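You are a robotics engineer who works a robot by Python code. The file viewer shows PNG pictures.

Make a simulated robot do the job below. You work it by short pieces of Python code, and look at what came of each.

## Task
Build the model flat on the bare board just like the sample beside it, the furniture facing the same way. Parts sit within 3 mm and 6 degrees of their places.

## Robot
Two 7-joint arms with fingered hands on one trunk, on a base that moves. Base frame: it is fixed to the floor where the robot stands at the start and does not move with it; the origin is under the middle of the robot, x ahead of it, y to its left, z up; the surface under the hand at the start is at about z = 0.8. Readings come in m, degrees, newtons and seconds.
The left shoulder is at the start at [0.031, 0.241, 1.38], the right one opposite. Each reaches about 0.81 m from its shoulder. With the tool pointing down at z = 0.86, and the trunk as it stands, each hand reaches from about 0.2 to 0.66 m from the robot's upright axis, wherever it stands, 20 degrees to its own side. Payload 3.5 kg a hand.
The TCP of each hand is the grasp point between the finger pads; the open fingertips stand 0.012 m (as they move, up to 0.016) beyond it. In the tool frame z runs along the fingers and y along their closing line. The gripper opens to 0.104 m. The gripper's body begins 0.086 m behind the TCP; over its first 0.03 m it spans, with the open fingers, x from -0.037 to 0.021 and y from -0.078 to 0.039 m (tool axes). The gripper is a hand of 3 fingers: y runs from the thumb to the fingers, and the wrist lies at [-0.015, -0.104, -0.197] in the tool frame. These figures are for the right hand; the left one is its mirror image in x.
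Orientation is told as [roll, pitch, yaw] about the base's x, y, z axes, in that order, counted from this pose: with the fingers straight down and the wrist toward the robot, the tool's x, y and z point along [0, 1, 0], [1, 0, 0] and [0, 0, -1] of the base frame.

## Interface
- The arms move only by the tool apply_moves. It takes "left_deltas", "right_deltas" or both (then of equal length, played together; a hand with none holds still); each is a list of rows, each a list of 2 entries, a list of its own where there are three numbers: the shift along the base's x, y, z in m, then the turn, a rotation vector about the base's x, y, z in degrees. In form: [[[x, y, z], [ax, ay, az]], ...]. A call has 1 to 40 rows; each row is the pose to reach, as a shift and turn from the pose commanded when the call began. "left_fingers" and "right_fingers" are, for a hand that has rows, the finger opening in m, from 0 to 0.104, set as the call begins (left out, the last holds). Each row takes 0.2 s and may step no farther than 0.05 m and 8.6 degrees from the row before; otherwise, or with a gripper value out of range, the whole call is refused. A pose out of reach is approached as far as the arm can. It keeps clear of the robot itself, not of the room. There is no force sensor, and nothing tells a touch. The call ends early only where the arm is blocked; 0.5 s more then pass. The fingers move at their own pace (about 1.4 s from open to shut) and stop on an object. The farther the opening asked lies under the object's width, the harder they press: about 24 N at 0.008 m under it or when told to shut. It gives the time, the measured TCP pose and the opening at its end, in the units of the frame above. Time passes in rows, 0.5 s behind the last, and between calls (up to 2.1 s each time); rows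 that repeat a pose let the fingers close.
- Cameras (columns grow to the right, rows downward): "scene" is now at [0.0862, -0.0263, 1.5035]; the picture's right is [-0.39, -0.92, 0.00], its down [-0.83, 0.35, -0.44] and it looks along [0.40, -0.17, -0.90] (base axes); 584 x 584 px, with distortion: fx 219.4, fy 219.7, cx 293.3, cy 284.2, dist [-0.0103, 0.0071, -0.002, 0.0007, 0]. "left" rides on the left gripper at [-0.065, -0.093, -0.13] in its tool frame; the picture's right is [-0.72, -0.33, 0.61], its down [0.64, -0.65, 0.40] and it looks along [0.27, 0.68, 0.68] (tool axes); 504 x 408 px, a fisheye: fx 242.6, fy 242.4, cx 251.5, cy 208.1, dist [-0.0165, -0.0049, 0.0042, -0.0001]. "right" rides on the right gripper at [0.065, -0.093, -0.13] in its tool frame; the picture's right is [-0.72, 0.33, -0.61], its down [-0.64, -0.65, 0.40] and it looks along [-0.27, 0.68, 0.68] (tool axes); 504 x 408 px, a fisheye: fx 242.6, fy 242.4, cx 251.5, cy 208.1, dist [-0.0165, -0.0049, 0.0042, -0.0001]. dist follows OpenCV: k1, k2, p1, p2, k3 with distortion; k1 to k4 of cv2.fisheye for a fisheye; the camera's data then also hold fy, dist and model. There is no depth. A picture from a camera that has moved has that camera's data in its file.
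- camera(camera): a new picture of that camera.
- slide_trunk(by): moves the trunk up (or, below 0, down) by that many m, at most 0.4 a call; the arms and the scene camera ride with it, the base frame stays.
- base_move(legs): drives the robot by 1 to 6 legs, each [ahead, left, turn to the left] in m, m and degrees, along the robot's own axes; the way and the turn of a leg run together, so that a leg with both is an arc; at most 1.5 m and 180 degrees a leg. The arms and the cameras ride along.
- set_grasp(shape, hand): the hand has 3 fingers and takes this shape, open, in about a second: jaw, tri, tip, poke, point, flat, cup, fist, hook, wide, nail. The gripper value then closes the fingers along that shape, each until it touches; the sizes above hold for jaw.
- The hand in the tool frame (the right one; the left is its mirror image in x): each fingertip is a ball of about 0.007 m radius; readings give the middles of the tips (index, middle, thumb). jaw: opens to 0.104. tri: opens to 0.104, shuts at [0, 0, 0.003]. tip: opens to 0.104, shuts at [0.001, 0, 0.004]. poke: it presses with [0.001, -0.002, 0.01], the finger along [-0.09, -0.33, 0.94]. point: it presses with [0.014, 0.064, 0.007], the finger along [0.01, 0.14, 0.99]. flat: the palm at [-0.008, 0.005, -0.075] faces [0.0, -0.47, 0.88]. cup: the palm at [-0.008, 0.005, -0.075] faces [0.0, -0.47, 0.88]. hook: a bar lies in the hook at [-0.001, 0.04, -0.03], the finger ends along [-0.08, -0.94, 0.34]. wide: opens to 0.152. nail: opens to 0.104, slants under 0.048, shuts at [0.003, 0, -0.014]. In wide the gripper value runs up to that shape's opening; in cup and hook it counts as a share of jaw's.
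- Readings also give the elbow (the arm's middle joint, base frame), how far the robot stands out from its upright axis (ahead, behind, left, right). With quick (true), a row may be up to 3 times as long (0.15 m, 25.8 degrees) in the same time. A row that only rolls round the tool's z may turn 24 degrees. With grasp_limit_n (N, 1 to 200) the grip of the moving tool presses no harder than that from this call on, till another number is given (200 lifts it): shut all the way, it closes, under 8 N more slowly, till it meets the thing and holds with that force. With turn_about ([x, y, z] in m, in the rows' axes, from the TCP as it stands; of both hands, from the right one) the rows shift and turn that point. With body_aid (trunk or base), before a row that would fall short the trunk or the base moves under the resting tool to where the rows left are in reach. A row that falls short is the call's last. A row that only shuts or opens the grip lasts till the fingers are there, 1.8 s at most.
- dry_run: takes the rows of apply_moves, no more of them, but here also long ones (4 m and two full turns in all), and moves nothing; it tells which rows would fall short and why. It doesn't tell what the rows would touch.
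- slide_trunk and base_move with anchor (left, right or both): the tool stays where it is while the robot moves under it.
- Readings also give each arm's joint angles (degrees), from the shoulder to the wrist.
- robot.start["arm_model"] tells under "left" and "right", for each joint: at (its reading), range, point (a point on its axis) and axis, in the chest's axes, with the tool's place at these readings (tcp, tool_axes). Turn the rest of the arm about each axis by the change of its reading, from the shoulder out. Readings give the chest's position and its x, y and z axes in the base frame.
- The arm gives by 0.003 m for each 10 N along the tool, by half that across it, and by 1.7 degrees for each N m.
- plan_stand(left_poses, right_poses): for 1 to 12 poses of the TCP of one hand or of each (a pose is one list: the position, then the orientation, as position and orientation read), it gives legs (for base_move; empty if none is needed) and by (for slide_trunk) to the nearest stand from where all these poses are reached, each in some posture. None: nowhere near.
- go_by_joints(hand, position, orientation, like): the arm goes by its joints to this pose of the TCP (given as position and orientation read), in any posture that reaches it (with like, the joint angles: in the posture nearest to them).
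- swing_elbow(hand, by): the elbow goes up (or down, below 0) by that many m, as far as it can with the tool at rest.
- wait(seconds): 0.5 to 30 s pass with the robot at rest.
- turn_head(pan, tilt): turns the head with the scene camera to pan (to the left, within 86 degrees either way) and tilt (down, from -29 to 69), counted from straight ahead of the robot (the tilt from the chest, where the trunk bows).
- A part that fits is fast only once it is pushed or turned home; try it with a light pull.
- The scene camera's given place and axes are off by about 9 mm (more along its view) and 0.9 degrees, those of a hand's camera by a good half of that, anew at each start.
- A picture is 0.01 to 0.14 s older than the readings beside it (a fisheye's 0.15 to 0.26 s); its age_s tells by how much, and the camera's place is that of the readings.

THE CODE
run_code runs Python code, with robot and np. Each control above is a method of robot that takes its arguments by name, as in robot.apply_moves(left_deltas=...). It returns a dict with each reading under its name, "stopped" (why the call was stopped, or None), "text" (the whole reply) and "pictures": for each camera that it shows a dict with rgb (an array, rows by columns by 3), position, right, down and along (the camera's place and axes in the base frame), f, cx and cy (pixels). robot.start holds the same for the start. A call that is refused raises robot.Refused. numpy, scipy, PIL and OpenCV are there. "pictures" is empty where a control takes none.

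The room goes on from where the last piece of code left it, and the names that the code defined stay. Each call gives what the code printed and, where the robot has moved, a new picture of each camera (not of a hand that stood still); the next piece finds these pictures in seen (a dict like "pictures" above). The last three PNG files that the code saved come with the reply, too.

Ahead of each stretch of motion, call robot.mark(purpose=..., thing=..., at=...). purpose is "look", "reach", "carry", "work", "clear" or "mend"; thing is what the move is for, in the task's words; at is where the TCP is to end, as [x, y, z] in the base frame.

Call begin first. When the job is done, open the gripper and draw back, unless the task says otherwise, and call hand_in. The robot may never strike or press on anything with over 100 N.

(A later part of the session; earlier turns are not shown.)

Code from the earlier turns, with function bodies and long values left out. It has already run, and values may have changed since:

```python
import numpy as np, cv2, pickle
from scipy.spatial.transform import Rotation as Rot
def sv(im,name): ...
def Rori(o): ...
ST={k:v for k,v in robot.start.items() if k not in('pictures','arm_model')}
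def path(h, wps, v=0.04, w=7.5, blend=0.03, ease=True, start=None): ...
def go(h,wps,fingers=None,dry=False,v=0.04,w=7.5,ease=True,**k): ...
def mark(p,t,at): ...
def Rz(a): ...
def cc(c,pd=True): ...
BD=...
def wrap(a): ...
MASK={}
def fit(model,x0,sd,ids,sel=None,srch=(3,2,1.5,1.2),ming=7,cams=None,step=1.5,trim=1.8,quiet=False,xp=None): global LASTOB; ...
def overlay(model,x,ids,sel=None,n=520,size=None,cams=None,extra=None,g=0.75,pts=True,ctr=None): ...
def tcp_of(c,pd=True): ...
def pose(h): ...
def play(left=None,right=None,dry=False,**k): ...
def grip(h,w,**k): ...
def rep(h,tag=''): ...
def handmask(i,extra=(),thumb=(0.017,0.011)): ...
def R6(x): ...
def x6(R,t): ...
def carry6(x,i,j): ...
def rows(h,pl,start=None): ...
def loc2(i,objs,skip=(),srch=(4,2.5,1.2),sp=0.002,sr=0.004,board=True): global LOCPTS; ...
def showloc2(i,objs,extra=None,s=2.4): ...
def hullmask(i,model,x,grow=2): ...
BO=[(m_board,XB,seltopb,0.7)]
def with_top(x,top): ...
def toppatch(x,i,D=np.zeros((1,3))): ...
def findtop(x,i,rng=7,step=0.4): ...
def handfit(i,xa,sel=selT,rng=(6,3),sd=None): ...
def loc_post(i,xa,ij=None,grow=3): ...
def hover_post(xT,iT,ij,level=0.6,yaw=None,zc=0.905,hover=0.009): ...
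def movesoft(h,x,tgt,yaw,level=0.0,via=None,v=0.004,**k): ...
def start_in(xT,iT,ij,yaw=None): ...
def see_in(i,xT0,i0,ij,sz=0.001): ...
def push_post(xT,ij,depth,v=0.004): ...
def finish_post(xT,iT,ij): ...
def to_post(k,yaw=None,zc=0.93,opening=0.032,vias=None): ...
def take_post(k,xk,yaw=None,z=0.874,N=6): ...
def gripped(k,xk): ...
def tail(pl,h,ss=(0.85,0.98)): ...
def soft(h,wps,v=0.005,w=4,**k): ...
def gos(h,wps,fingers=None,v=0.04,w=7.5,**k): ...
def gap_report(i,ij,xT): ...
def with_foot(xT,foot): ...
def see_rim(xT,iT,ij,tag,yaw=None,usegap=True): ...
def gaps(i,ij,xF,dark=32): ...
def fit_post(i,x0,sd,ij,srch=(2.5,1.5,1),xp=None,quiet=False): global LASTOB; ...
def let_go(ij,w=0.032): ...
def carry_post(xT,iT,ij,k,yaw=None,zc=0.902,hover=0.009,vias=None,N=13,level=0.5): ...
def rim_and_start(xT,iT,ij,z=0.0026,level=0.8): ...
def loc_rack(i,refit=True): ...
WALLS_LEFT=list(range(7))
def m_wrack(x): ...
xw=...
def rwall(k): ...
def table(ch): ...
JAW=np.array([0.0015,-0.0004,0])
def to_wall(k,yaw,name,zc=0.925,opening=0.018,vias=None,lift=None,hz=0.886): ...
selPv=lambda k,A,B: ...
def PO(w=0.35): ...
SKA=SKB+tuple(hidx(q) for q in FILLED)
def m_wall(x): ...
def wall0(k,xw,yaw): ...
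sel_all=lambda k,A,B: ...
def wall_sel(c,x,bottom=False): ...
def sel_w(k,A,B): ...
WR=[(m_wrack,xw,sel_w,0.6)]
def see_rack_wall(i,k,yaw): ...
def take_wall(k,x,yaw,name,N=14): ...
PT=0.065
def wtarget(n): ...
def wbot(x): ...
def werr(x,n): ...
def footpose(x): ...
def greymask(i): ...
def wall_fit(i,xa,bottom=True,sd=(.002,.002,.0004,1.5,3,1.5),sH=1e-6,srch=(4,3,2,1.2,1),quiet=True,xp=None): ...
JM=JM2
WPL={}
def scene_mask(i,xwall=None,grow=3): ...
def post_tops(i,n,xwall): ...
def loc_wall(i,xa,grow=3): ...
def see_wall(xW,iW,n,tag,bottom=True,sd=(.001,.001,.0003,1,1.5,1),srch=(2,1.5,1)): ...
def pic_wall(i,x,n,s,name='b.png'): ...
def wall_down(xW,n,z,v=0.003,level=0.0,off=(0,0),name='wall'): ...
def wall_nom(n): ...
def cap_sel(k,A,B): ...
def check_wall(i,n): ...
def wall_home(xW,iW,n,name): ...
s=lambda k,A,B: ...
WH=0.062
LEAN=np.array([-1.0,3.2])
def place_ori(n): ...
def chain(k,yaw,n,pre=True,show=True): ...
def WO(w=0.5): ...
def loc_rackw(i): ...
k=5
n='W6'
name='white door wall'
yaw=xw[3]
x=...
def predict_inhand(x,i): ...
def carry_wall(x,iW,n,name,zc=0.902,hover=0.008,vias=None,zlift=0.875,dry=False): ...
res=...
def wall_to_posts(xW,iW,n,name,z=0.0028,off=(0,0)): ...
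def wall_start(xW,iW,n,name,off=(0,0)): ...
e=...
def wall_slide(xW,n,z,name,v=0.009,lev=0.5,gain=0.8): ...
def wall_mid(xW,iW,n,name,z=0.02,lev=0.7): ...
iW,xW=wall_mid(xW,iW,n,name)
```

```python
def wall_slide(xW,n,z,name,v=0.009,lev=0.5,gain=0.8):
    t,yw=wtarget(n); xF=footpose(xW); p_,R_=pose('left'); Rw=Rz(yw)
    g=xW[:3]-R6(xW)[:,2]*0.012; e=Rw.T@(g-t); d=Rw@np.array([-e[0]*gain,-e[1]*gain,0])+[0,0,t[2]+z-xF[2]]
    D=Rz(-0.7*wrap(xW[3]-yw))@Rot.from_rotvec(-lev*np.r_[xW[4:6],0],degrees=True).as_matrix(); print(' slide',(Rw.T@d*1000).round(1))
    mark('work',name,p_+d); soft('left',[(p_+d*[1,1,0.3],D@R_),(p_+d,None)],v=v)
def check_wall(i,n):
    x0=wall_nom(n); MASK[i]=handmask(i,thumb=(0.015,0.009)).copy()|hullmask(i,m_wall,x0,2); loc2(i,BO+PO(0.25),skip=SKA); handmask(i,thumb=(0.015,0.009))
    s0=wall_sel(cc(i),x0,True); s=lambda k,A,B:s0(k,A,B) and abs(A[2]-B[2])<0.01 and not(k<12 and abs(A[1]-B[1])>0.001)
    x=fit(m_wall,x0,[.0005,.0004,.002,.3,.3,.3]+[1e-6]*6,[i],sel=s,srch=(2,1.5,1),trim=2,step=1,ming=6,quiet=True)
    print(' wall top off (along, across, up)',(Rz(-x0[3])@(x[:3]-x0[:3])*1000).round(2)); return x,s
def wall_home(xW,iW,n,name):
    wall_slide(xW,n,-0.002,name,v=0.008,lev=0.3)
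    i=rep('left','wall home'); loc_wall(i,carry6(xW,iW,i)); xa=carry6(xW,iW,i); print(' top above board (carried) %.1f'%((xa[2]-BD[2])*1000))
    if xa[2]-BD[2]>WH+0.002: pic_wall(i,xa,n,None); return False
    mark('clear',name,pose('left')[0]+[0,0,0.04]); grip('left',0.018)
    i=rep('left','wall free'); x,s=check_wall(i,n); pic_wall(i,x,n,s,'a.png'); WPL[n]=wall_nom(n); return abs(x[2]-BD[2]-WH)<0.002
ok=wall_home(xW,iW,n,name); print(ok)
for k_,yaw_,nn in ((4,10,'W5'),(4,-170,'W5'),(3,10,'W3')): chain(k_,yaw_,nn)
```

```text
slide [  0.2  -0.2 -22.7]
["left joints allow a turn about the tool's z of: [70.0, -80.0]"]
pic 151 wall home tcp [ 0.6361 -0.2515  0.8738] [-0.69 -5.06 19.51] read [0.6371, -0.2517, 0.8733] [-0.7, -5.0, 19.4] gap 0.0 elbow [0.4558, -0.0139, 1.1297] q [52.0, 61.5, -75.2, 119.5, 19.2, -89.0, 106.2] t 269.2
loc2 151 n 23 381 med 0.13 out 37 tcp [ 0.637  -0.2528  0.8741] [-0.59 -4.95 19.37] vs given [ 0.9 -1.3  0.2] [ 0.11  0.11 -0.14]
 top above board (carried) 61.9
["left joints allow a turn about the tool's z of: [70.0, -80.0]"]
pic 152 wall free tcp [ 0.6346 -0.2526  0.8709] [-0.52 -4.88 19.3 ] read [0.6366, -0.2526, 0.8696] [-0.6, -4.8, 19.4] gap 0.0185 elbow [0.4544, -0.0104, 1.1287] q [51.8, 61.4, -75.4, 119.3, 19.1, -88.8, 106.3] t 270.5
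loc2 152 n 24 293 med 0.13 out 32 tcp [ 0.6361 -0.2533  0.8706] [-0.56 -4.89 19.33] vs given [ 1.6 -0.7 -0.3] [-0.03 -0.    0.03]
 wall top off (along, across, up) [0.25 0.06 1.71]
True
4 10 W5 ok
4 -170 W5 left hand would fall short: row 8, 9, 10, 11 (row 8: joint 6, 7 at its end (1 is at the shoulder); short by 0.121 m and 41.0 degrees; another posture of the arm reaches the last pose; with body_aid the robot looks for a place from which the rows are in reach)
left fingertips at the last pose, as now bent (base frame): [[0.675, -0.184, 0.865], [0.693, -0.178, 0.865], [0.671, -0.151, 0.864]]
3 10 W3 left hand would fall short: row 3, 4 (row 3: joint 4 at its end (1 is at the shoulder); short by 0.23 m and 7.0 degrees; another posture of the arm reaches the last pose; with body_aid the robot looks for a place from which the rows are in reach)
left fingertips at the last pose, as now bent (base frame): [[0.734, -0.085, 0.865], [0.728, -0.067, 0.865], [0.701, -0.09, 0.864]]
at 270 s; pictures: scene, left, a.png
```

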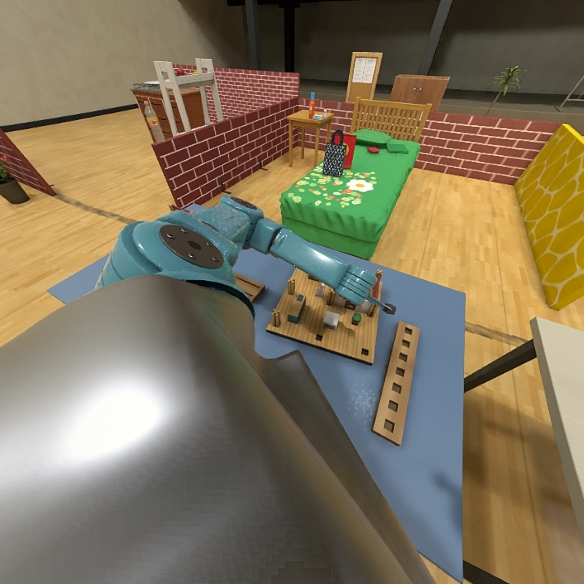

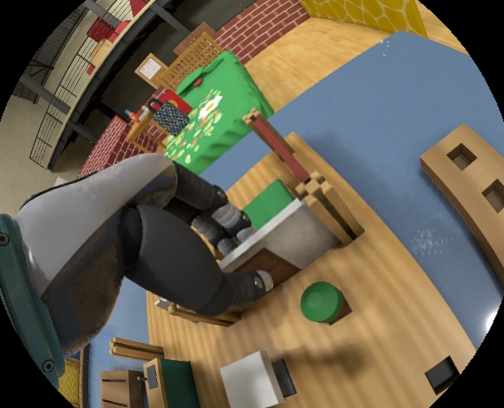

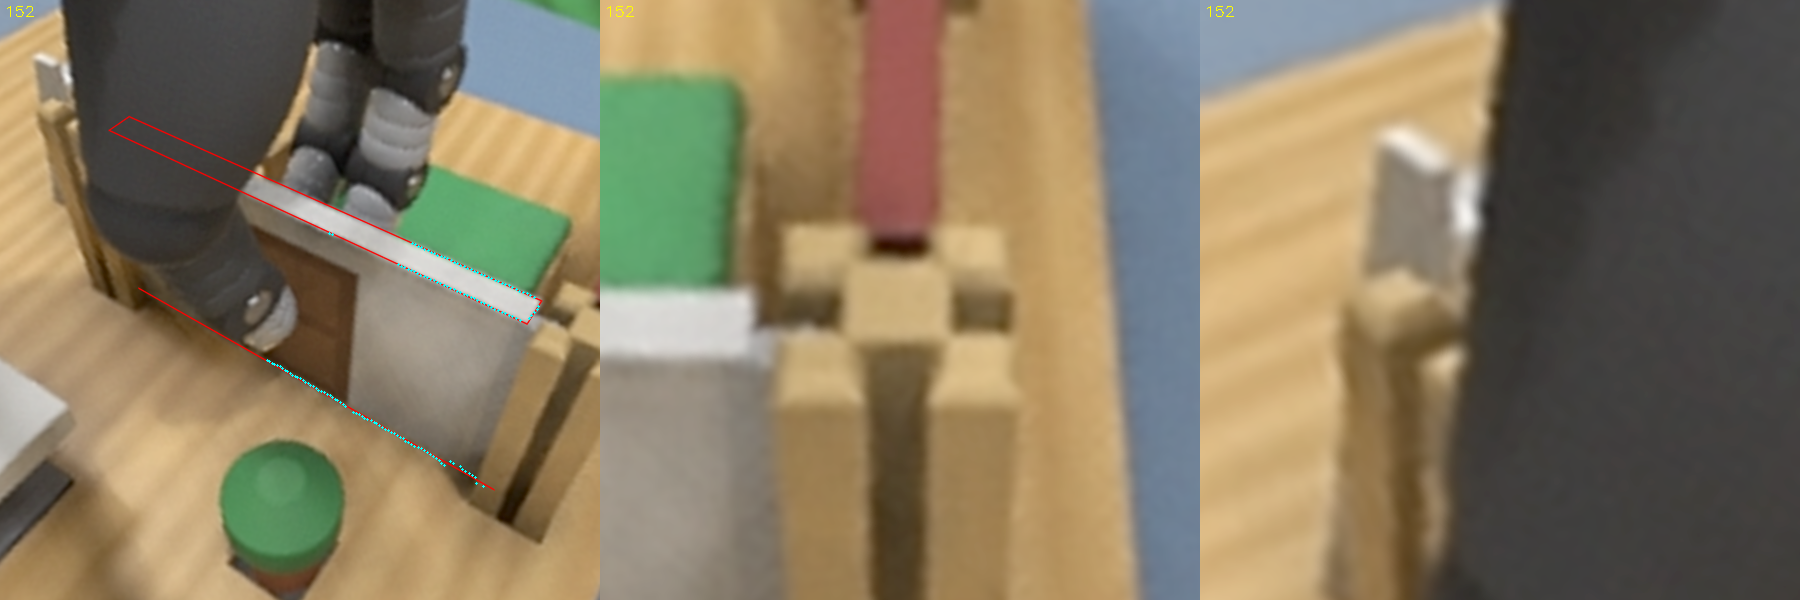

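```python
k=4; n='W5'; name='brick wall'; yaw=xw[3]
mark('clear','white door wall',pose('left')[0]+[0,0,0.035])
i=to_wall(k,yaw,name,lift=0.904)
if i:
    loc_rackw(i); x=see_rack_wall(i,k,yaw); sv(showloc2(i,WR+BO,s=1.6),'b.png'); chain(k,yaw,n,pre=False)
```

```text
DRY: every row is in reach
["left joints allow a turn about the tool's z of: [310.0, -120.0]"]
pic 153 over wall 4 tcp [0.4256 0.0787 0.8876] [-0.3  -0.05 10.23] read [0.4275, 0.0797, 0.8868] [-0.3, 0.0, 10.2] gap 0.0188 elbow [0.1782, 0.0934, 1.3226] q [64.0, 132.9, -122.9, 125.1, -22.8, -17.0, 119.8] t 273.6
loc2 153 n 0 967 med 0.16 out 80 tcp [0.4283 0.0775 0.8871] [-0.48 -0.2  10.04] vs given [ 2.6 -1.2 -0.6] [-0.18 -0.15 -0.19]
 wall 4 off [ 0.04 -0.02 -0.05] [ 0.23 -0.14  1.13]
4 9.862095929666673 W5 ok
at 274 s; pictures: scene, left, b.png
```

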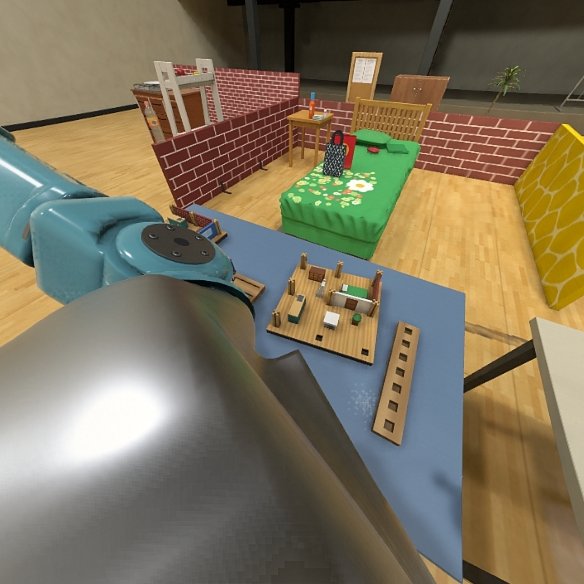

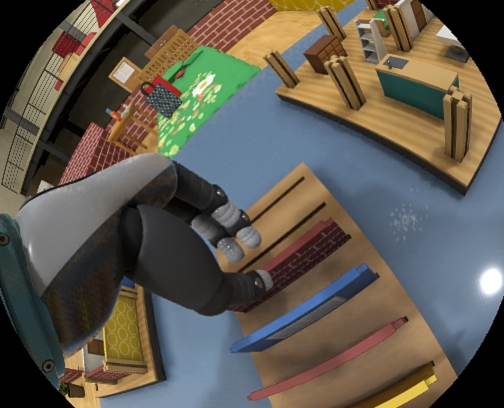

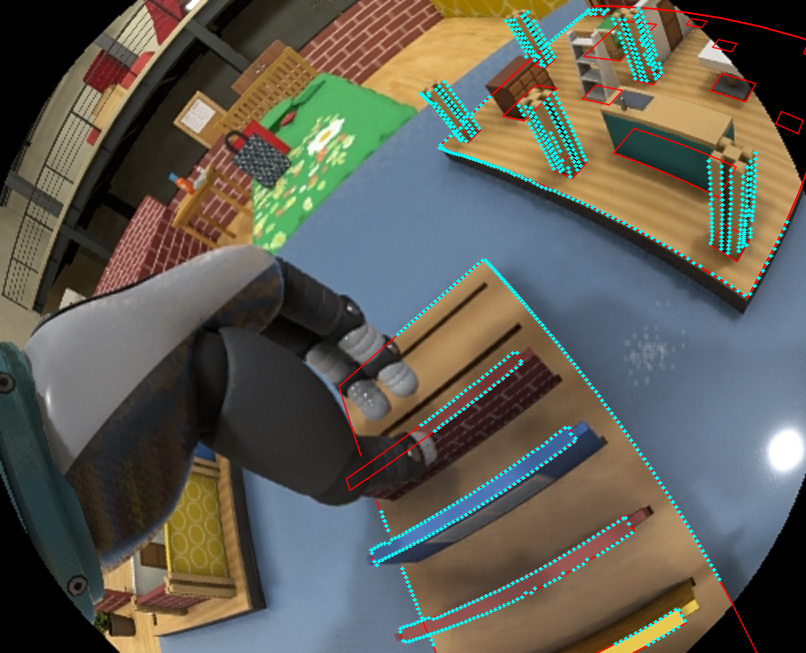

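```python
LEAN=np.array([-0.5,4.0])
res=take_wall(k,x,yaw,name)
if res:
    iW,xW=res; res=carry_wall(xW,iW,n,name)
    if res: iW,xW=res
```

```text
["left joints allow a turn about the tool's z of: [300.0, -120.0]"]
pic 154 around wall tcp [0.428  0.0786 0.8557] [0.24 0.03 9.72] read [0.4269, 0.0784, 0.8572] [0.3, 0.2, 9.6] gap 0.0124 elbow [0.1877, 0.105, 1.2999] q [70.4, 129.3, -129.9, 121.5, -25.2, -19.0, 119.3] t 274.8
loc2 154 n 0 899 med 0.15 out 69 tcp [0.428  0.0773 0.8577] [ 0.09 -0.06  9.56] vs given [-0.1 -1.3  2. ] [-0.15 -0.08 -0.17]
 wall off the jaw [-0.26  0.15 -8.61] [[-0.0061, 0.014, 0.0043], [0.0114, 0.0138, 0.0047], [-0.001, -0.0148, 0.0026]]
["left joints allow a turn about the tool's z of: [300.0, -120.0]"]
pic 155 wall gripped tcp [0.4279 0.0786 0.8558] [0.26 0.05 9.76] read [0.4268, 0.0784, 0.8572] [0.3, 0.2, 9.7] gap 0.0 elbow [0.1877, 0.105, 1.2999] q [70.3, 129.3, -129.8, 121.6, -25.2, -19.0, 119.3] t 275.9
loc2 155 n 0 888 med 0.14 out 69 tcp [0.4275 0.0771 0.8566] [ 0.08 -0.    9.59] vs given [-0.4 -1.5  0.8] [-0.18 -0.06 -0.17]
 gripped: moved [ 1.25  0.14 -0.01] [ 0.17  0.36 -0.15] in tool [ 1.3  1.5 -9.7] [[-0.0062, 0.0053, 0.0048], [0.0104, 0.0058, 0.0039], [-0.0008, -0.0073, 0.0034]]
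DRY: every row is in reach
["left joints allow a turn about the tool's z of: [320.0, -20.0]"]
pic 156 wall over posts tcp [ 0.6745 -0.1673  0.947 ] [ -0.33  -3.7  -71.31] read [0.6758, -0.1668, 0.9473] [-0.3, -3.6, -71.3] gap 0.0 elbow [0.3985, 0.0586, 1.1598] q [17.8, 74.9, -16.2, 90.1, -73.2, 58.7, 127.1] t 280.0
loc2 156 n 41 268 med 0.09 out 13 tcp [ 0.6747 -0.1667  0.9469] [ -0.37  -3.73 -71.32] vs given [ 0.2  0.6 -0.1] [-0.04 -0.03 -0.01]
 near foot [1.36 0.83 8.73] far foot [1.35 1.35 9.01] yaw 0.25 lean along -0.13 across -0.26
 top in tool [  1.7   1.8 -10.3] axis [-1.9  4.2] H 0.062
 near foot [2.7  3.94 7.89] far foot [ 2.57 -0.68 11.02] yaw -2.19 lean along -1.51 across -0.44
 post tops off [[0.03, -0.57], [0.33, -0.35]]
at 280 s; pictures: scene, left, a.png, b.png
```

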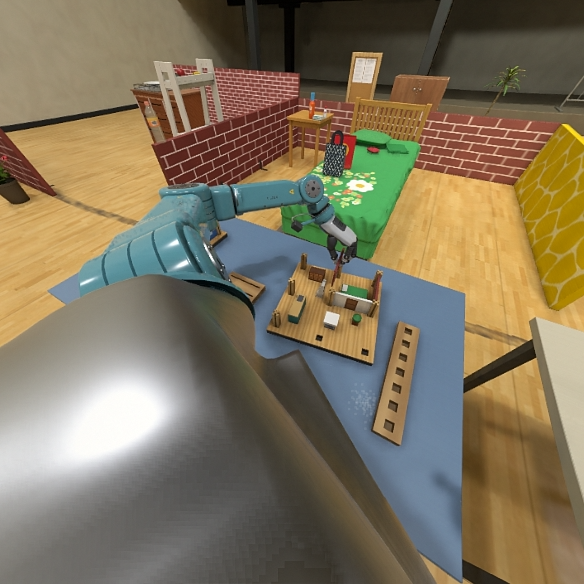

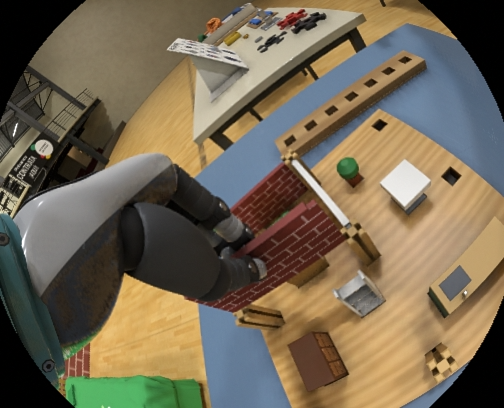

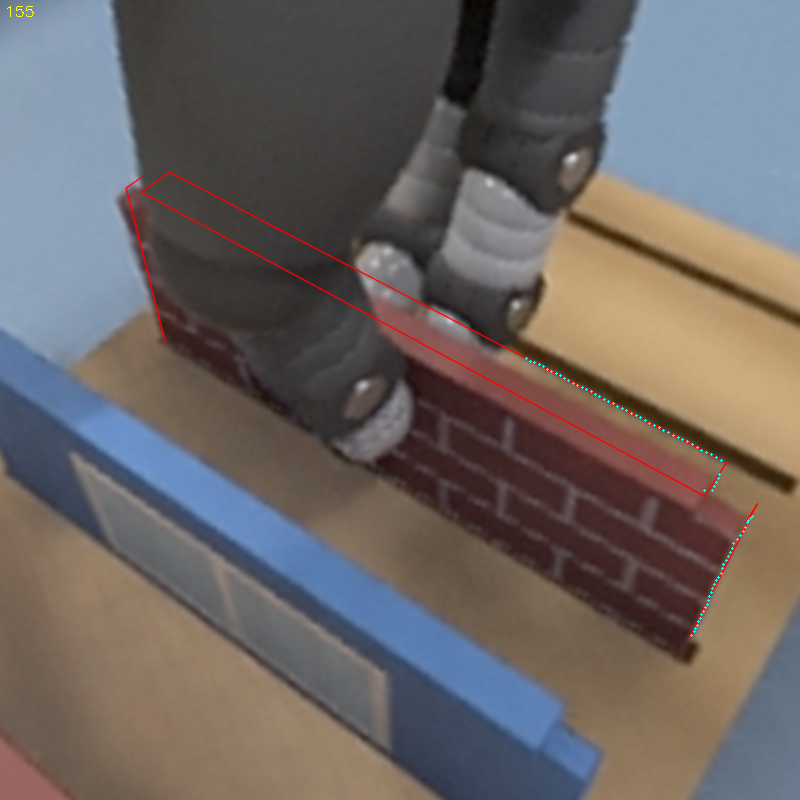

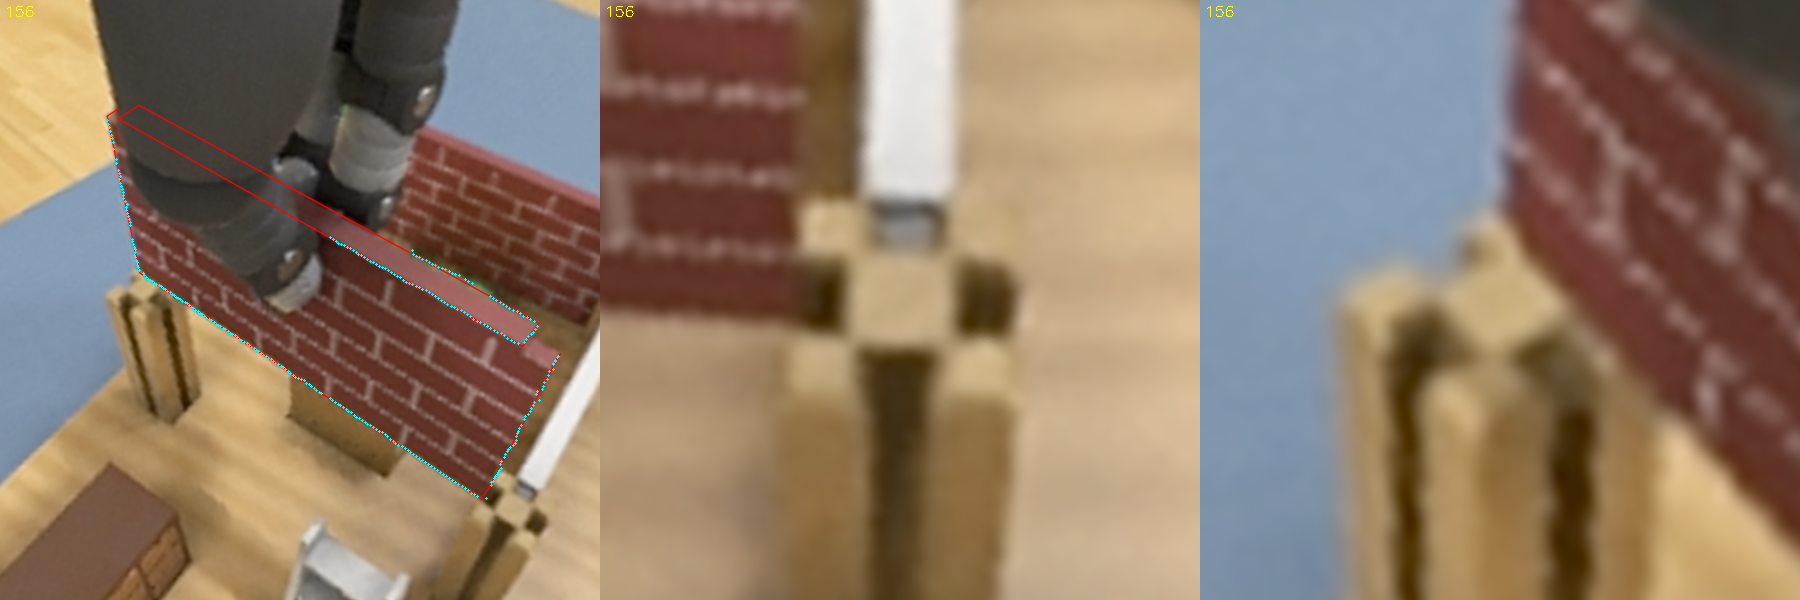

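```python
def approach_and_start(xW,iW,n,name,off):
    iW,xW,e=wall_to_posts(xW,iW,n,name,off=off)
    good=lambda e:np.abs(e[:,0]-off[0]).max()<0.001 and np.abs(e[:,1]-off[1]).max()<0.0013 and e[:,2].min()>0.0008
    if not good(e) and e[:,2].min()>0.0005: iW,xW,e=wall_to_posts(xW,iW,n,name,z=0.002,off=off)
    if good(e): iW,xW,e=wall_start(xW,iW,n,name,off=off)
    return iW,xW,e
iW,xW,e=approach_and_start(xW,iW,n,name,(0.0001,-0.0004))
```

```text
["left joints allow a turn about the tool's z of: [320.0, -20.0]"]
pic 157 wall at posts tcp [ 0.6742 -0.168   0.9391] [ -1.89  -4.28 -69.12] read [0.6738, -0.1693, 0.9411] [-1.7, -4.2, -69.2] gap 0.0 elbow [0.3929, 0.0569, 1.1609] q [17.0, 74.4, -16.5, 89.8, -72.9, 57.3, 128.7] t 281.1
loc2 157 n 41 271 med 0.09 out 13 tcp [ 0.6742 -0.1686  0.9398] [ -2.09  -4.36 -69.02] vs given [ 0.  -0.6  0.7] [-0.2  -0.08  0.1 ]
 near foot [-0.04 -0.53  2.52] far foot [-0.04 -0.56  2.1 ] yaw -0.02 lean along 0.20 across 0.19
 top in tool [  1.6   1.7 -10.4] axis [-1.8  4.1] H 0.062
 near foot [-0.17 -0.31  2.71] far foot [-0.17 -0.53  2.19] yaw -0.10 lean along 0.25 across 0.25
["left joints allow a turn about the tool's z of: [320.0, -20.0]"]
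pic 158 wall started tcp [ 0.6746 -0.1689  0.9306] [ -1.83  -4.27 -69.17] read [0.6749, -0.1692, 0.9306] [-1.7, -4.2, -69.2] gap 0.0 elbow [0.3957, 0.0557, 1.1551] q [16.9, 73.4, -17.0, 88.9, -73.3, 56.9, 127.7] t 282.4
loc2 158 n 41 273 med 0.10 out 40 tcp [ 0.6738 -0.1686  0.9305] [ -1.92  -4.28 -69.2 ] vs given [-0.8  0.3 -0.1] [-0.09 -0.   -0.04]
 near foot [-0.38  0.09 -6.71] far foot [-0.39 -0.48 -6.89] yaw -0.27 lean along 0.08 across 0.16
 top in tool [  2.2   2.2 -10. ] axis [-0.1  5.1] H 0.062
 near foot [-1.66  1.29 -5.21] far foot [-1.73 -0.58 -9.07] yaw -0.90 lean along 1.83 across -0.82
at 282 s; pictures: scene, left, a.png, b.png
```

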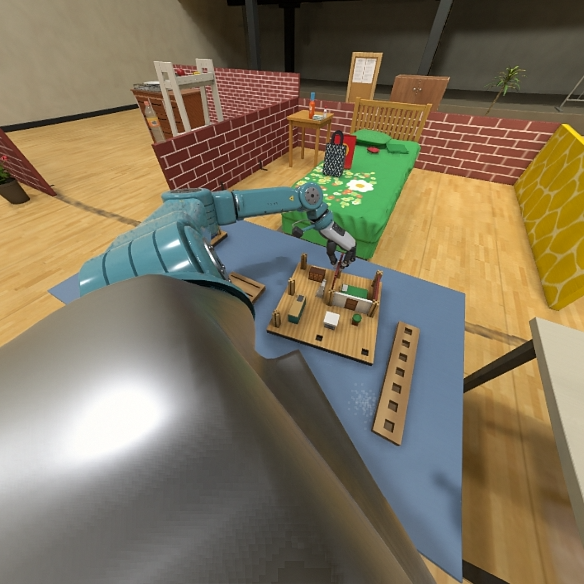

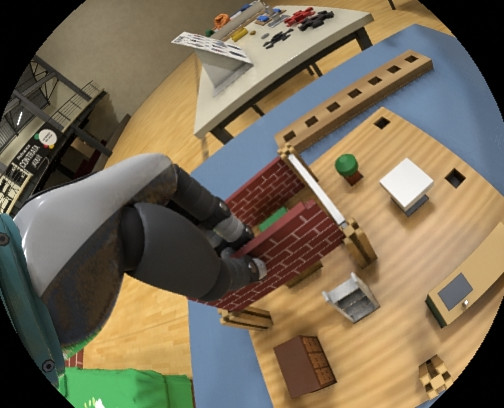

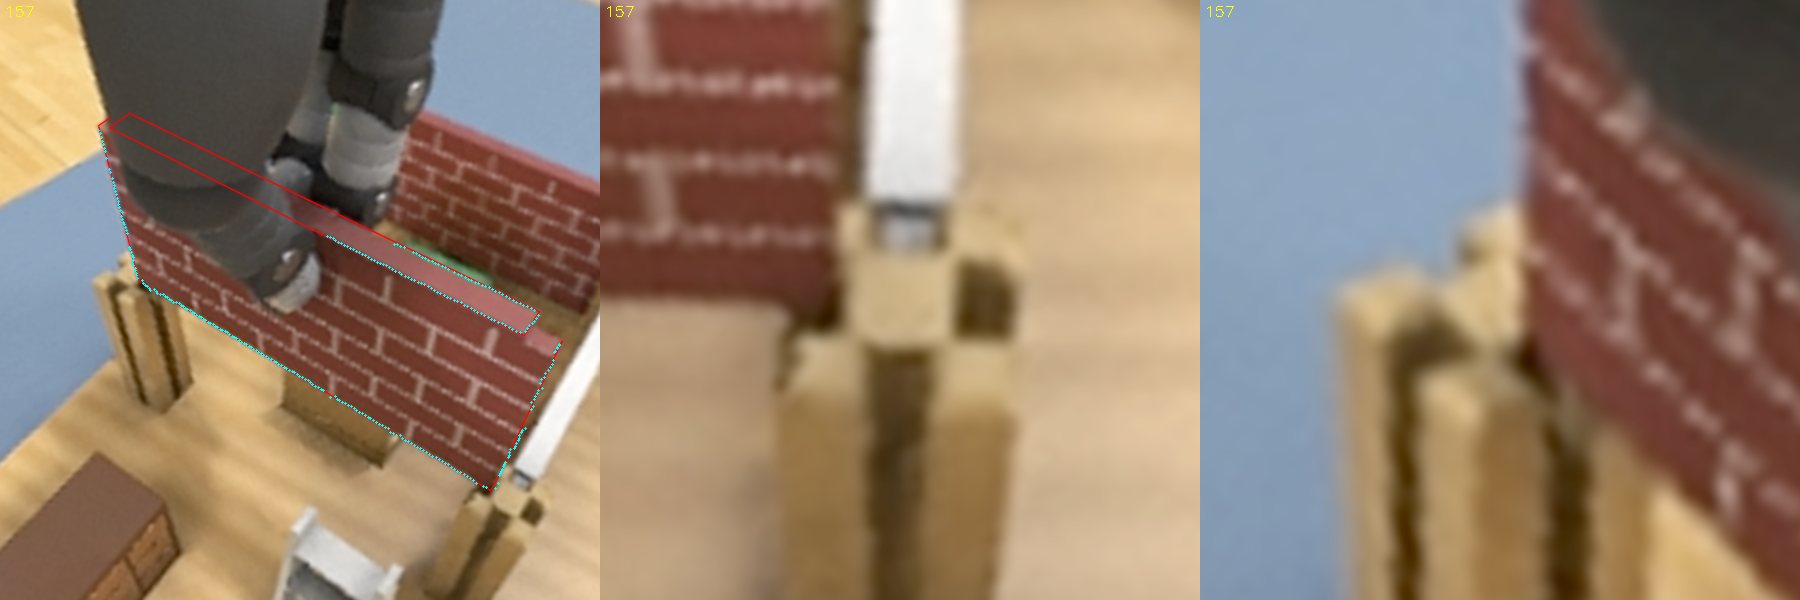

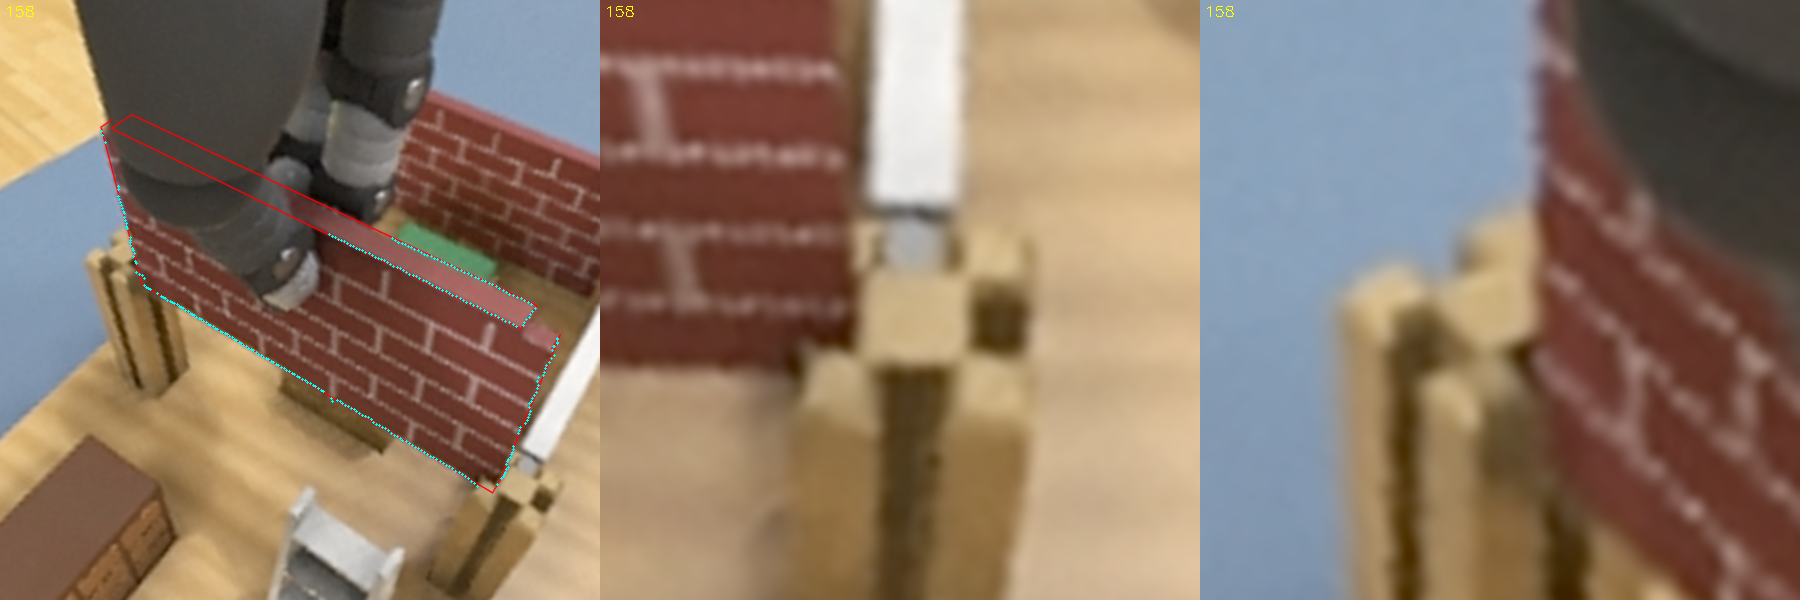

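```python
iW,xW=wall_mid(xW,iW,n,name,z=0.024,lev=0.8)
```

```text
slide [  0.1   0.3 -33.9]
["left joints allow a turn about the tool's z of: [320.0, -20.0]"]
pic 159 wall half way tcp [ 0.6743 -0.1693  0.8973] [ -0.53  -4.89 -68.72] read [0.6736, -0.1695, 0.8978] [-0.6, -4.8, -68.8] gap 0.0 elbow [0.3889, 0.0509, 1.1384] q [14.4, 70.7, -17.9, 87.0, -74.4, 52.8, 124.1] t 283.8
loc2 159 n 44 311 med 0.10 out 31 tcp [ 0.6739 -0.1684  0.8977] [ -0.65  -5.   -68.79] vs given [-0.4  0.9  0.4] [-0.12 -0.11 -0.07]
 near foot [ -0.33   0.34 -39.41] far foot [ -0.34  -0.47 -40.54] yaw -0.39 lean along 0.54 across -0.12
 near foot [  0.14   0.32 -40.08] far foot [  0.13  -0.64 -40.8 ] yaw -0.46 lean along 0.34 across -0.54
at 284 s; pictures: scene, left, a.png
```

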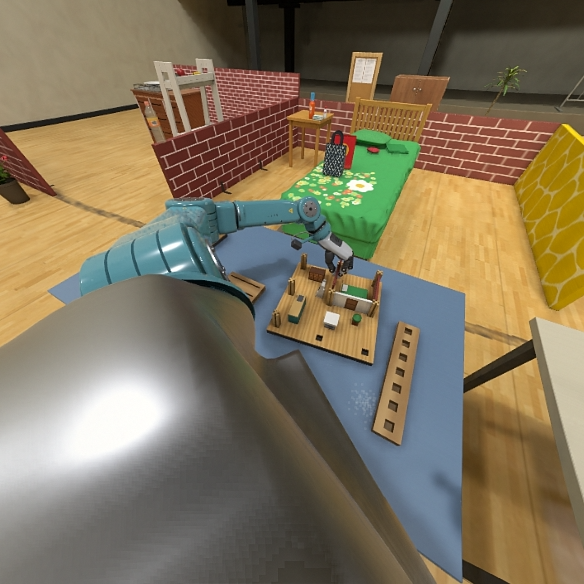

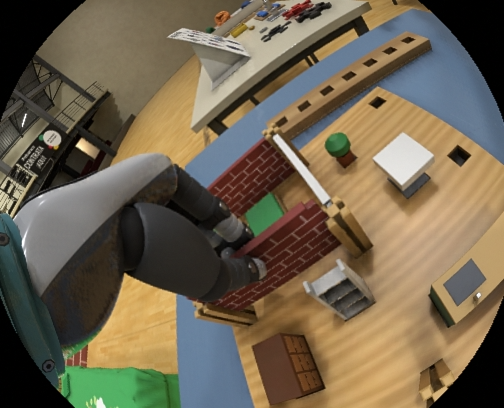

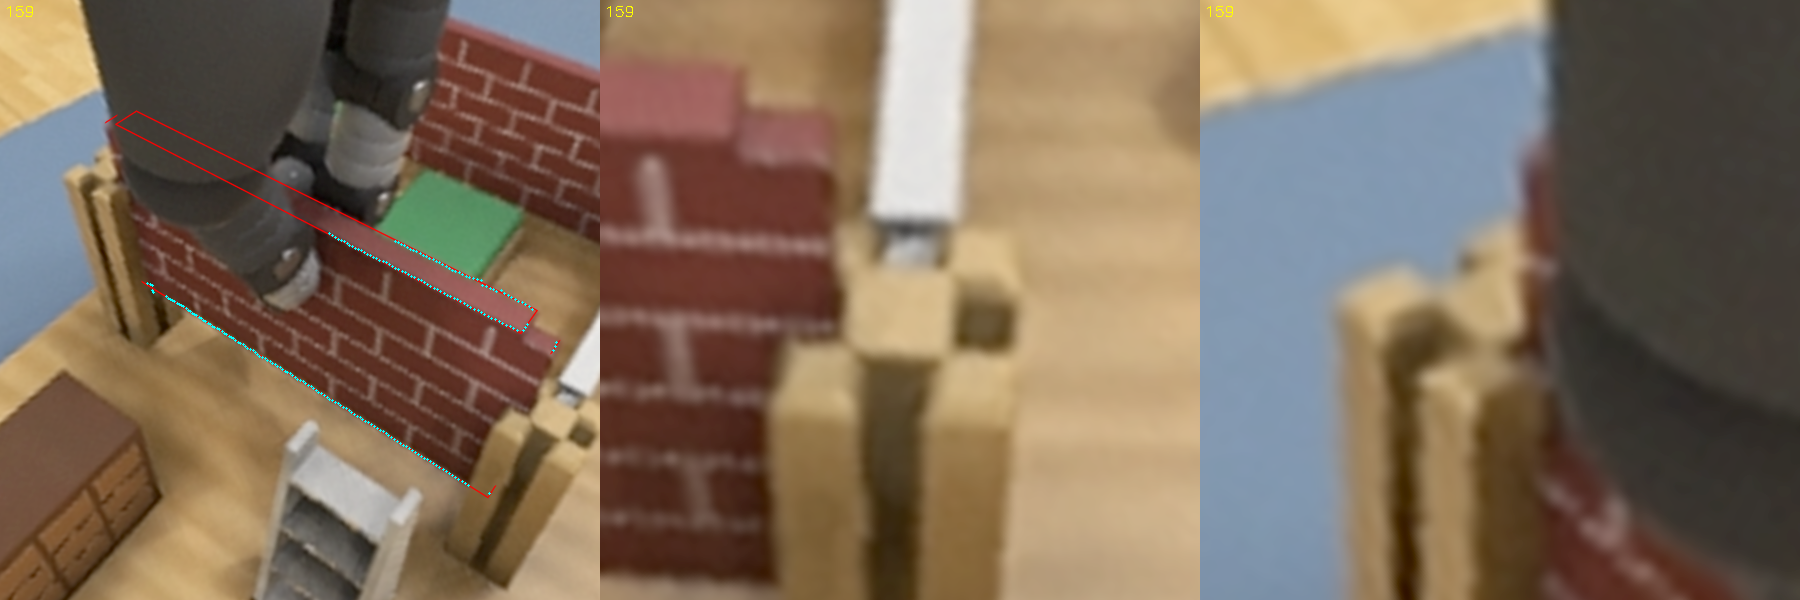

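```python
def wall_home(xW,iW,n,name):
    wall_slide(xW,n,-0.0012,name,v=0.008,lev=0.3)
    i=rep('left','wall home'); loc_wall(i,carry6(xW,iW,i)); xa=carry6(xW,iW,i); print(' top above board (carried) %.1f'%((xa[2]-BD[2])*1000))
    if xa[2]-BD[2]>WH+0.0025: pic_wall(i,xa,n,None); return False
    mark('clear',name,pose('left')[0]+[0,0,0.04]); grip('left',0.017)
    i=rep('left','wall free'); x,s=check_wall(i,n); pic_wall(i,x,n,s,'a.png'); WPL[n]=wall_nom(n); return abs(x[2]-BD[2]-WH)<0.0025
ok=wall_home(xW,iW,n,name); print(ok)
for k_,yaw_,nn in ((3,10,'W3'),(2,10,'W2'),(2,-170,'W2'),(0,-170,'W1'),(2,-170,'W1'),(1,10,'W4')): chain(k_,yaw_,nn)
```

```text
slide [ -0.3   0.5 -25.8]
["left joints allow a turn about the tool's z of: [320.0, -30.0]"]
pic 160 wall home tcp [ 0.675  -0.1691  0.8723] [ -0.46  -4.97 -68.34] read [0.6742, -0.1693, 0.8736] [-0.5, -5.0, -68.4] gap 0.0 elbow [0.3885, 0.0422, 1.1259] q [14.2, 68.1, -19.1, 84.6, -75.3, 51.3, 121.9] t 285.5
loc2 160 n 44 354 med 0.11 out 40 tcp [ 0.6738 -0.1683  0.8728] [ -0.59  -4.98 -68.31] vs given [-1.2  0.8  0.5] [-0.13 -0.01  0.04]
 top above board (carried) 61.7
["left joints allow a turn about the tool's z of: [320.0, -30.0]"]
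pic 161 wall free tcp [ 0.6751 -0.1685  0.8712] [ -0.52  -4.97 -68.23] read [0.6755, -0.1681, 0.8718] [-0.5, -5.0, -68.4] gap 0.0164 elbow [0.3895, 0.045, 1.1234] q [14.1, 67.9, -19.2, 84.4, -75.4, 51.1, 121.7] t 286.9
loc2 161 n 44 265 med 0.10 out 26 tcp [ 0.6737 -0.1685  0.8706] [ -0.6   -5.01 -68.31] vs given [-1.4  0.  -0.5] [-0.08 -0.03 -0.08]
 wall top off (along, across, up) [ 0.13 -0.36 -0.06]
True
3 10 W3 ok
2 10 W2 ok
2 -170 W2 ok
0 -170 W1 ok
2 -170 W1 ok
1 10 W4 left hand would fall short: row 8, 9, 10, 11 (row 8: joint 2, 4 at its end (1 is at the shoulder); short by 0.464 m and 10.0 degrees; another posture of the arm reaches the last pose; with body_aid the robot looks for a place from which the rows are in reach)
left fingertips at the last pose, as now bent (base frame): [[0.775, -0.209, 0.866], [0.77, -0.191, 0.866], [0.744, -0.213, 0.865]]
at 287 s; pictures: scene, left, a.png
```

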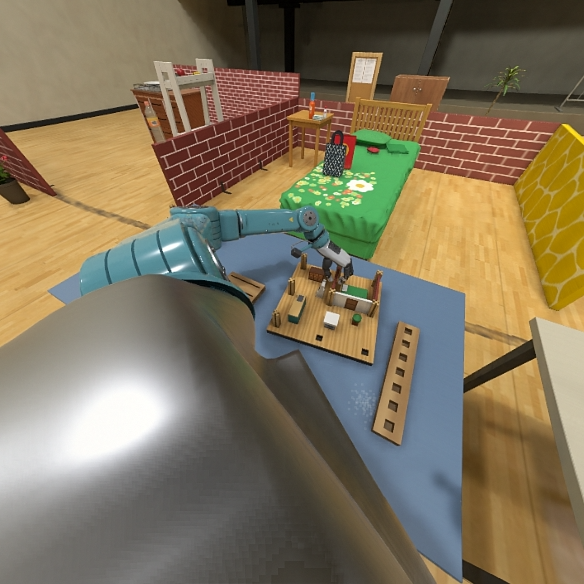

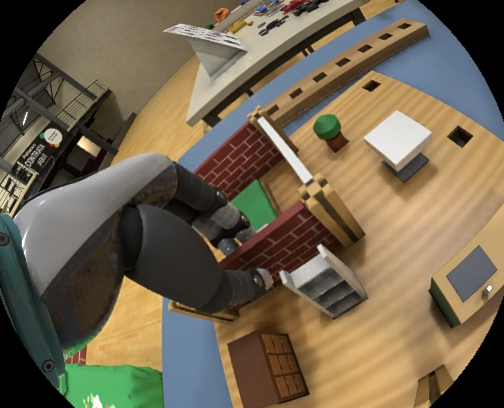

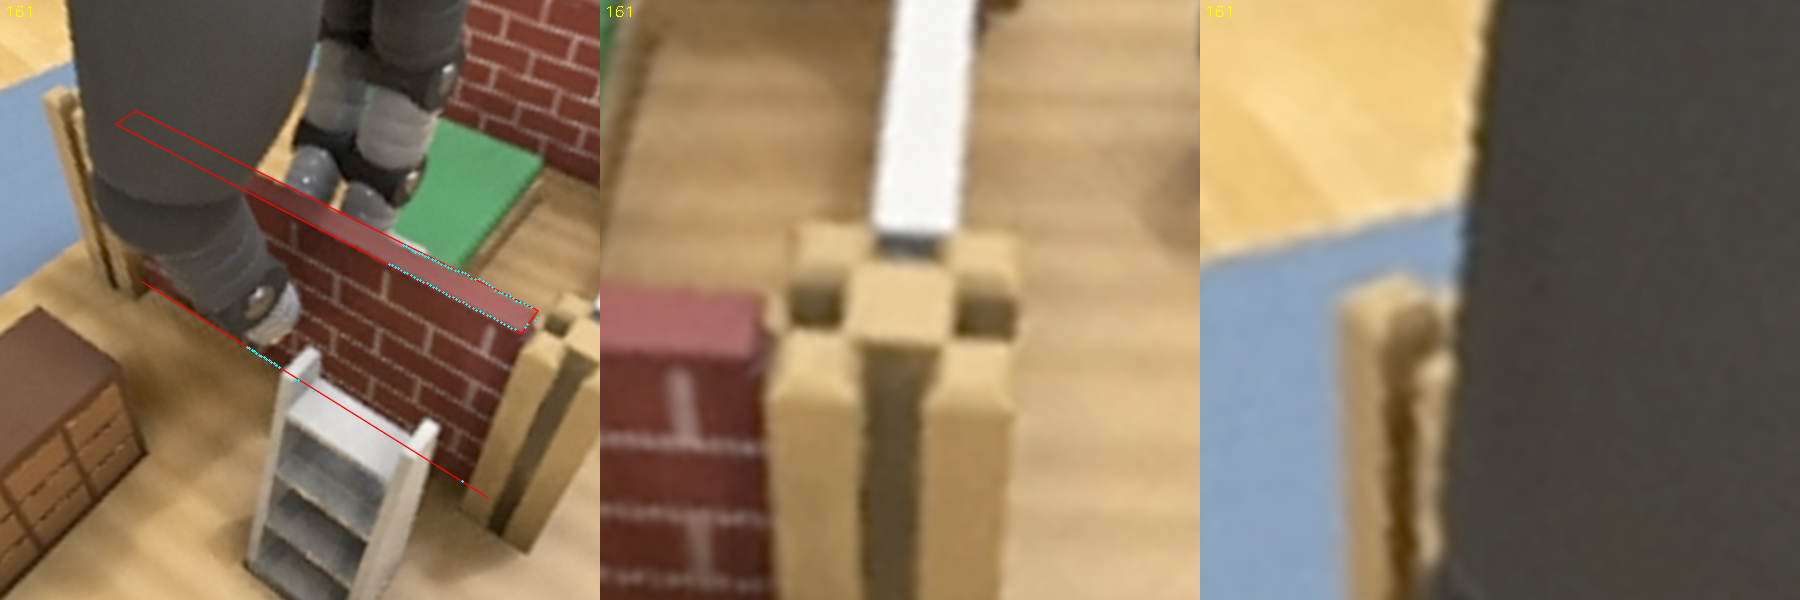

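```python
k=3; n='W3'; name='blue window wall'; yaw=xw[3]
mark('clear','brick wall',pose('left')[0]+[0,0,0.035])
i=to_wall(k,yaw,name,lift=0.904,opening=0.017)
if i:
    loc_rackw(i); x=see_rack_wall(i,k,yaw); sv(showloc2(i,WR+BO,s=1.6),'b.png'); chain(k,yaw,n,pre=False)
```

```text
DRY: every row is in reach
["left joints allow a turn about the tool's z of: [290.0, -130.0]"]
pic 162 over wall 3 tcp [0.3863 0.0707 0.8861] [ 0.18 -0.12 10.13] read [0.3856, 0.0702, 0.8874] [0.3, -0.1, 10.1] gap 0.0167 elbow [0.1157, 0.0779, 1.3134] q [72.7, 143.6, -129.4, 129.0, -11.0, -14.5, 97.2] t 290.7
loc2 162 n 0 951 med 0.15 out 107 tcp [0.3864 0.0703 0.888 ] [-0.03 -0.31 10.03] vs given [ 0.  -0.3  1.9] [-0.21 -0.18 -0.09]
 wall 3 off [-0.05  0.   -0.05] [ 0.12 -0.26  0.61]
3 9.862095929666673 W3 ok
at 291 s; pictures: scene, left, b.png
```

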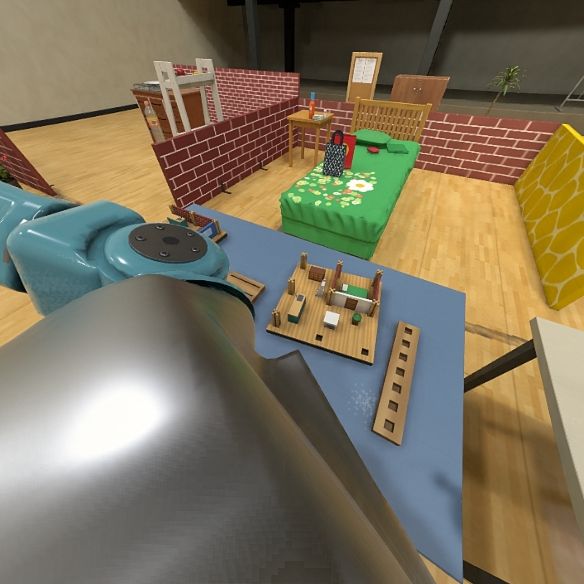

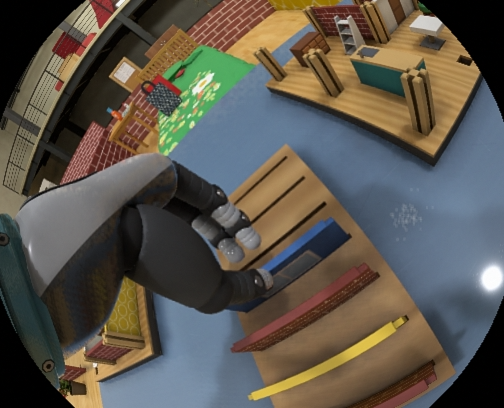

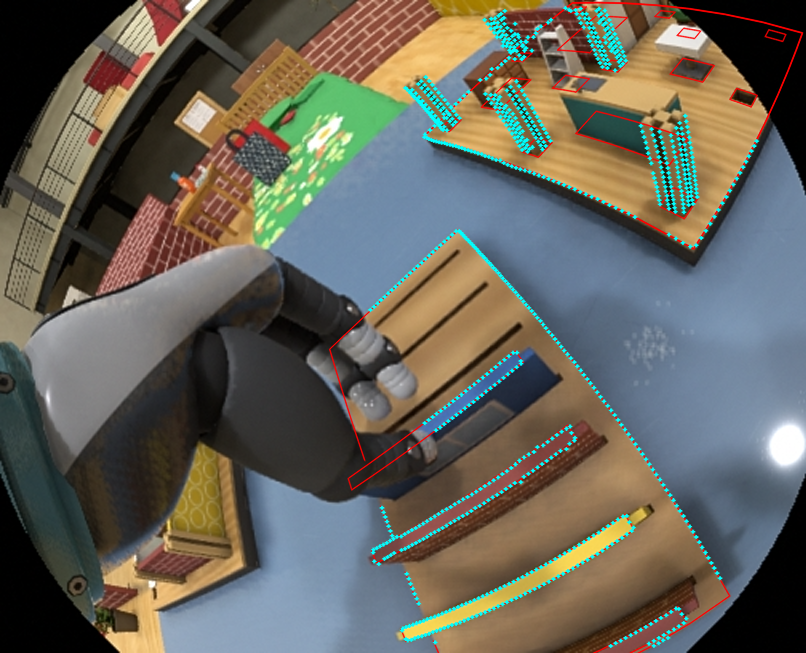

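```python
def take_wall(k,x,yaw,name,N=14,dz=0.006):
    g=x[:3]-Rori([0,0,yaw])@JAW-[0,0,dz]
    mark('reach',name,g); gos('left',[(g+[0,0,0.018],[0,0,yaw]),(g,None)],v=0.011,fingers=0.014)
    i=rep('left','around wall'); handmask(i,thumb=(0.015,0.009)); loc2(i,WR+BO+PO(0.25),skip=SKA)
    p_,R_=tcp_of(i); e=R_.T@(x[:3]-p_)-JAW; print(' wall off the jaw',(e*1000).round(2))
    if abs(e[1])>0.0016: return None
    grip('left',0.0,grasp_limit_n=N); WALLS_LEFT.remove(k)
    i=rep('left','wall gripped'); MASK[i]=handmask(i,thumb=(0.015,0.009))|hullmask(i,m_wall,x,5); loc2(i,WR+BO+PO(0.25),skip=SKA); MASK[i]=JM.copy()
    s=wall_sel(cc(i),x); x2=fit(m_wall,x,[.002,.002,.0003,1.5,3,1.5]+[1e-6]*6,[i],sel=s,srch=(2,1.5,1),trim=1,step=1,ming=5,quiet=True)
    p_,R_=tcp_of(i); print(' gripped: moved',((x2[:3]-x[:3])*1000).round(2),(x2[3:6]-x[3:6]).round(2),'in tool',(R_.T@(x2[:3]-p_)*1000).round(1),ST['left_fingertips'])
    sv(overlay(m_wall,x2,[i],sel=s,n=500,size=0.14)[0],'a.png'); return i,x2
res=take_wall(k,x,yaw,name)
if res:
    iW,xW=res; res=carry_wall(xW,iW,n,name)
    if res: iW,xW=res
```

```text
["left joints allow a turn about the tool's z of: [290.0, -130.0]"]
pic 163 around wall tcp [0.3864 0.0693 0.8587] [ 0.25 -0.08  9.52] read [0.3868, 0.0712, 0.859] [0.2, 0.0, 9.6] gap 0.0138 elbow [0.1186, 0.087, 1.283] q [79.1, 141.5, -135.2, 125.3, -13.1, -15.5, 95.8] t 292.0
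loc2 163 n 0 897 med 0.18 out 94 tcp [0.3875 0.0688 0.8588] [ 0.01 -0.15  9.51] vs given [ 1.2 -0.4  0.1] [-0.24 -0.07 -0.01]
 wall off the jaw [ 1.21 -0.71 -7.56]
["left joints allow a turn about the tool's z of: [290.0, -130.0]"]
pic 164 wall gripped tcp [0.3862 0.0694 0.8587] [ 0.26 -0.08  9.54] read [0.3867, 0.0713, 0.859] [0.2, 0.0, 9.6] gap 0.0022 elbow [0.1186, 0.087, 1.283] q [79.1, 141.6, -135.2, 125.3, -13.1, -15.5, 95.8] t 293.1
loc2 164 n 0 878 med 0.18 out 99 tcp [0.3868 0.0694 0.8585] [ 0.04 -0.11  9.52] vs given [ 0.6 -0.1 -0.2] [-0.22 -0.04 -0.02]
 gripped: moved [-0.21  0.15 -0.34] [-0.11  0.12 -0.04] in tool [ 2.3 -0.6 -7.5] [[-0.0057, 0.0064, 0.003], [0.0109, 0.0057, 0.0042], [-0.0001, -0.0073, 0.0019]]
DRY: every row is in reach
["left joints allow a turn about the tool's z of: [40.0, -140.0]"]
pic 165 wall over posts tcp [ 0.7183 -0.0866  0.9502] [-0.09 -3.67 18.66] read [0.7187, -0.088, 0.9494] [-0.1, -3.5, 18.7] gap 0.002 elbow [0.3965, 0.0655, 1.209] q [36.6, 84.9, -46.4, 108.3, 39.7, -63.9, 79.8] t 296.5
loc2 165 n 0 302 med 0.12 out 17 tcp [ 0.7191 -0.0882  0.95  ] [-0.28 -3.44 18.76] vs given [ 0.8 -1.6 -0.3] [-0.19  0.24  0.1 ]
 near foot [-0.02 -0.9   9.39] far foot [-0.02 -0.9   9.86] yaw -0.00 lean along -0.22 across -0.55
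 top in tool [ 2.1 -4.4 -7.3] axis [ 1.5 -3.4] H 0.062
 near foot [-2.79 -6.88 11.86] far foot [-2.96 -2.11  7.44] yaw 2.40 lean along 1.82 across 6.85
 post tops off [[0.29, -0.49], [0.79, -0.59]]
at 297 s; pictures: scene, left, a.png, b.png
```

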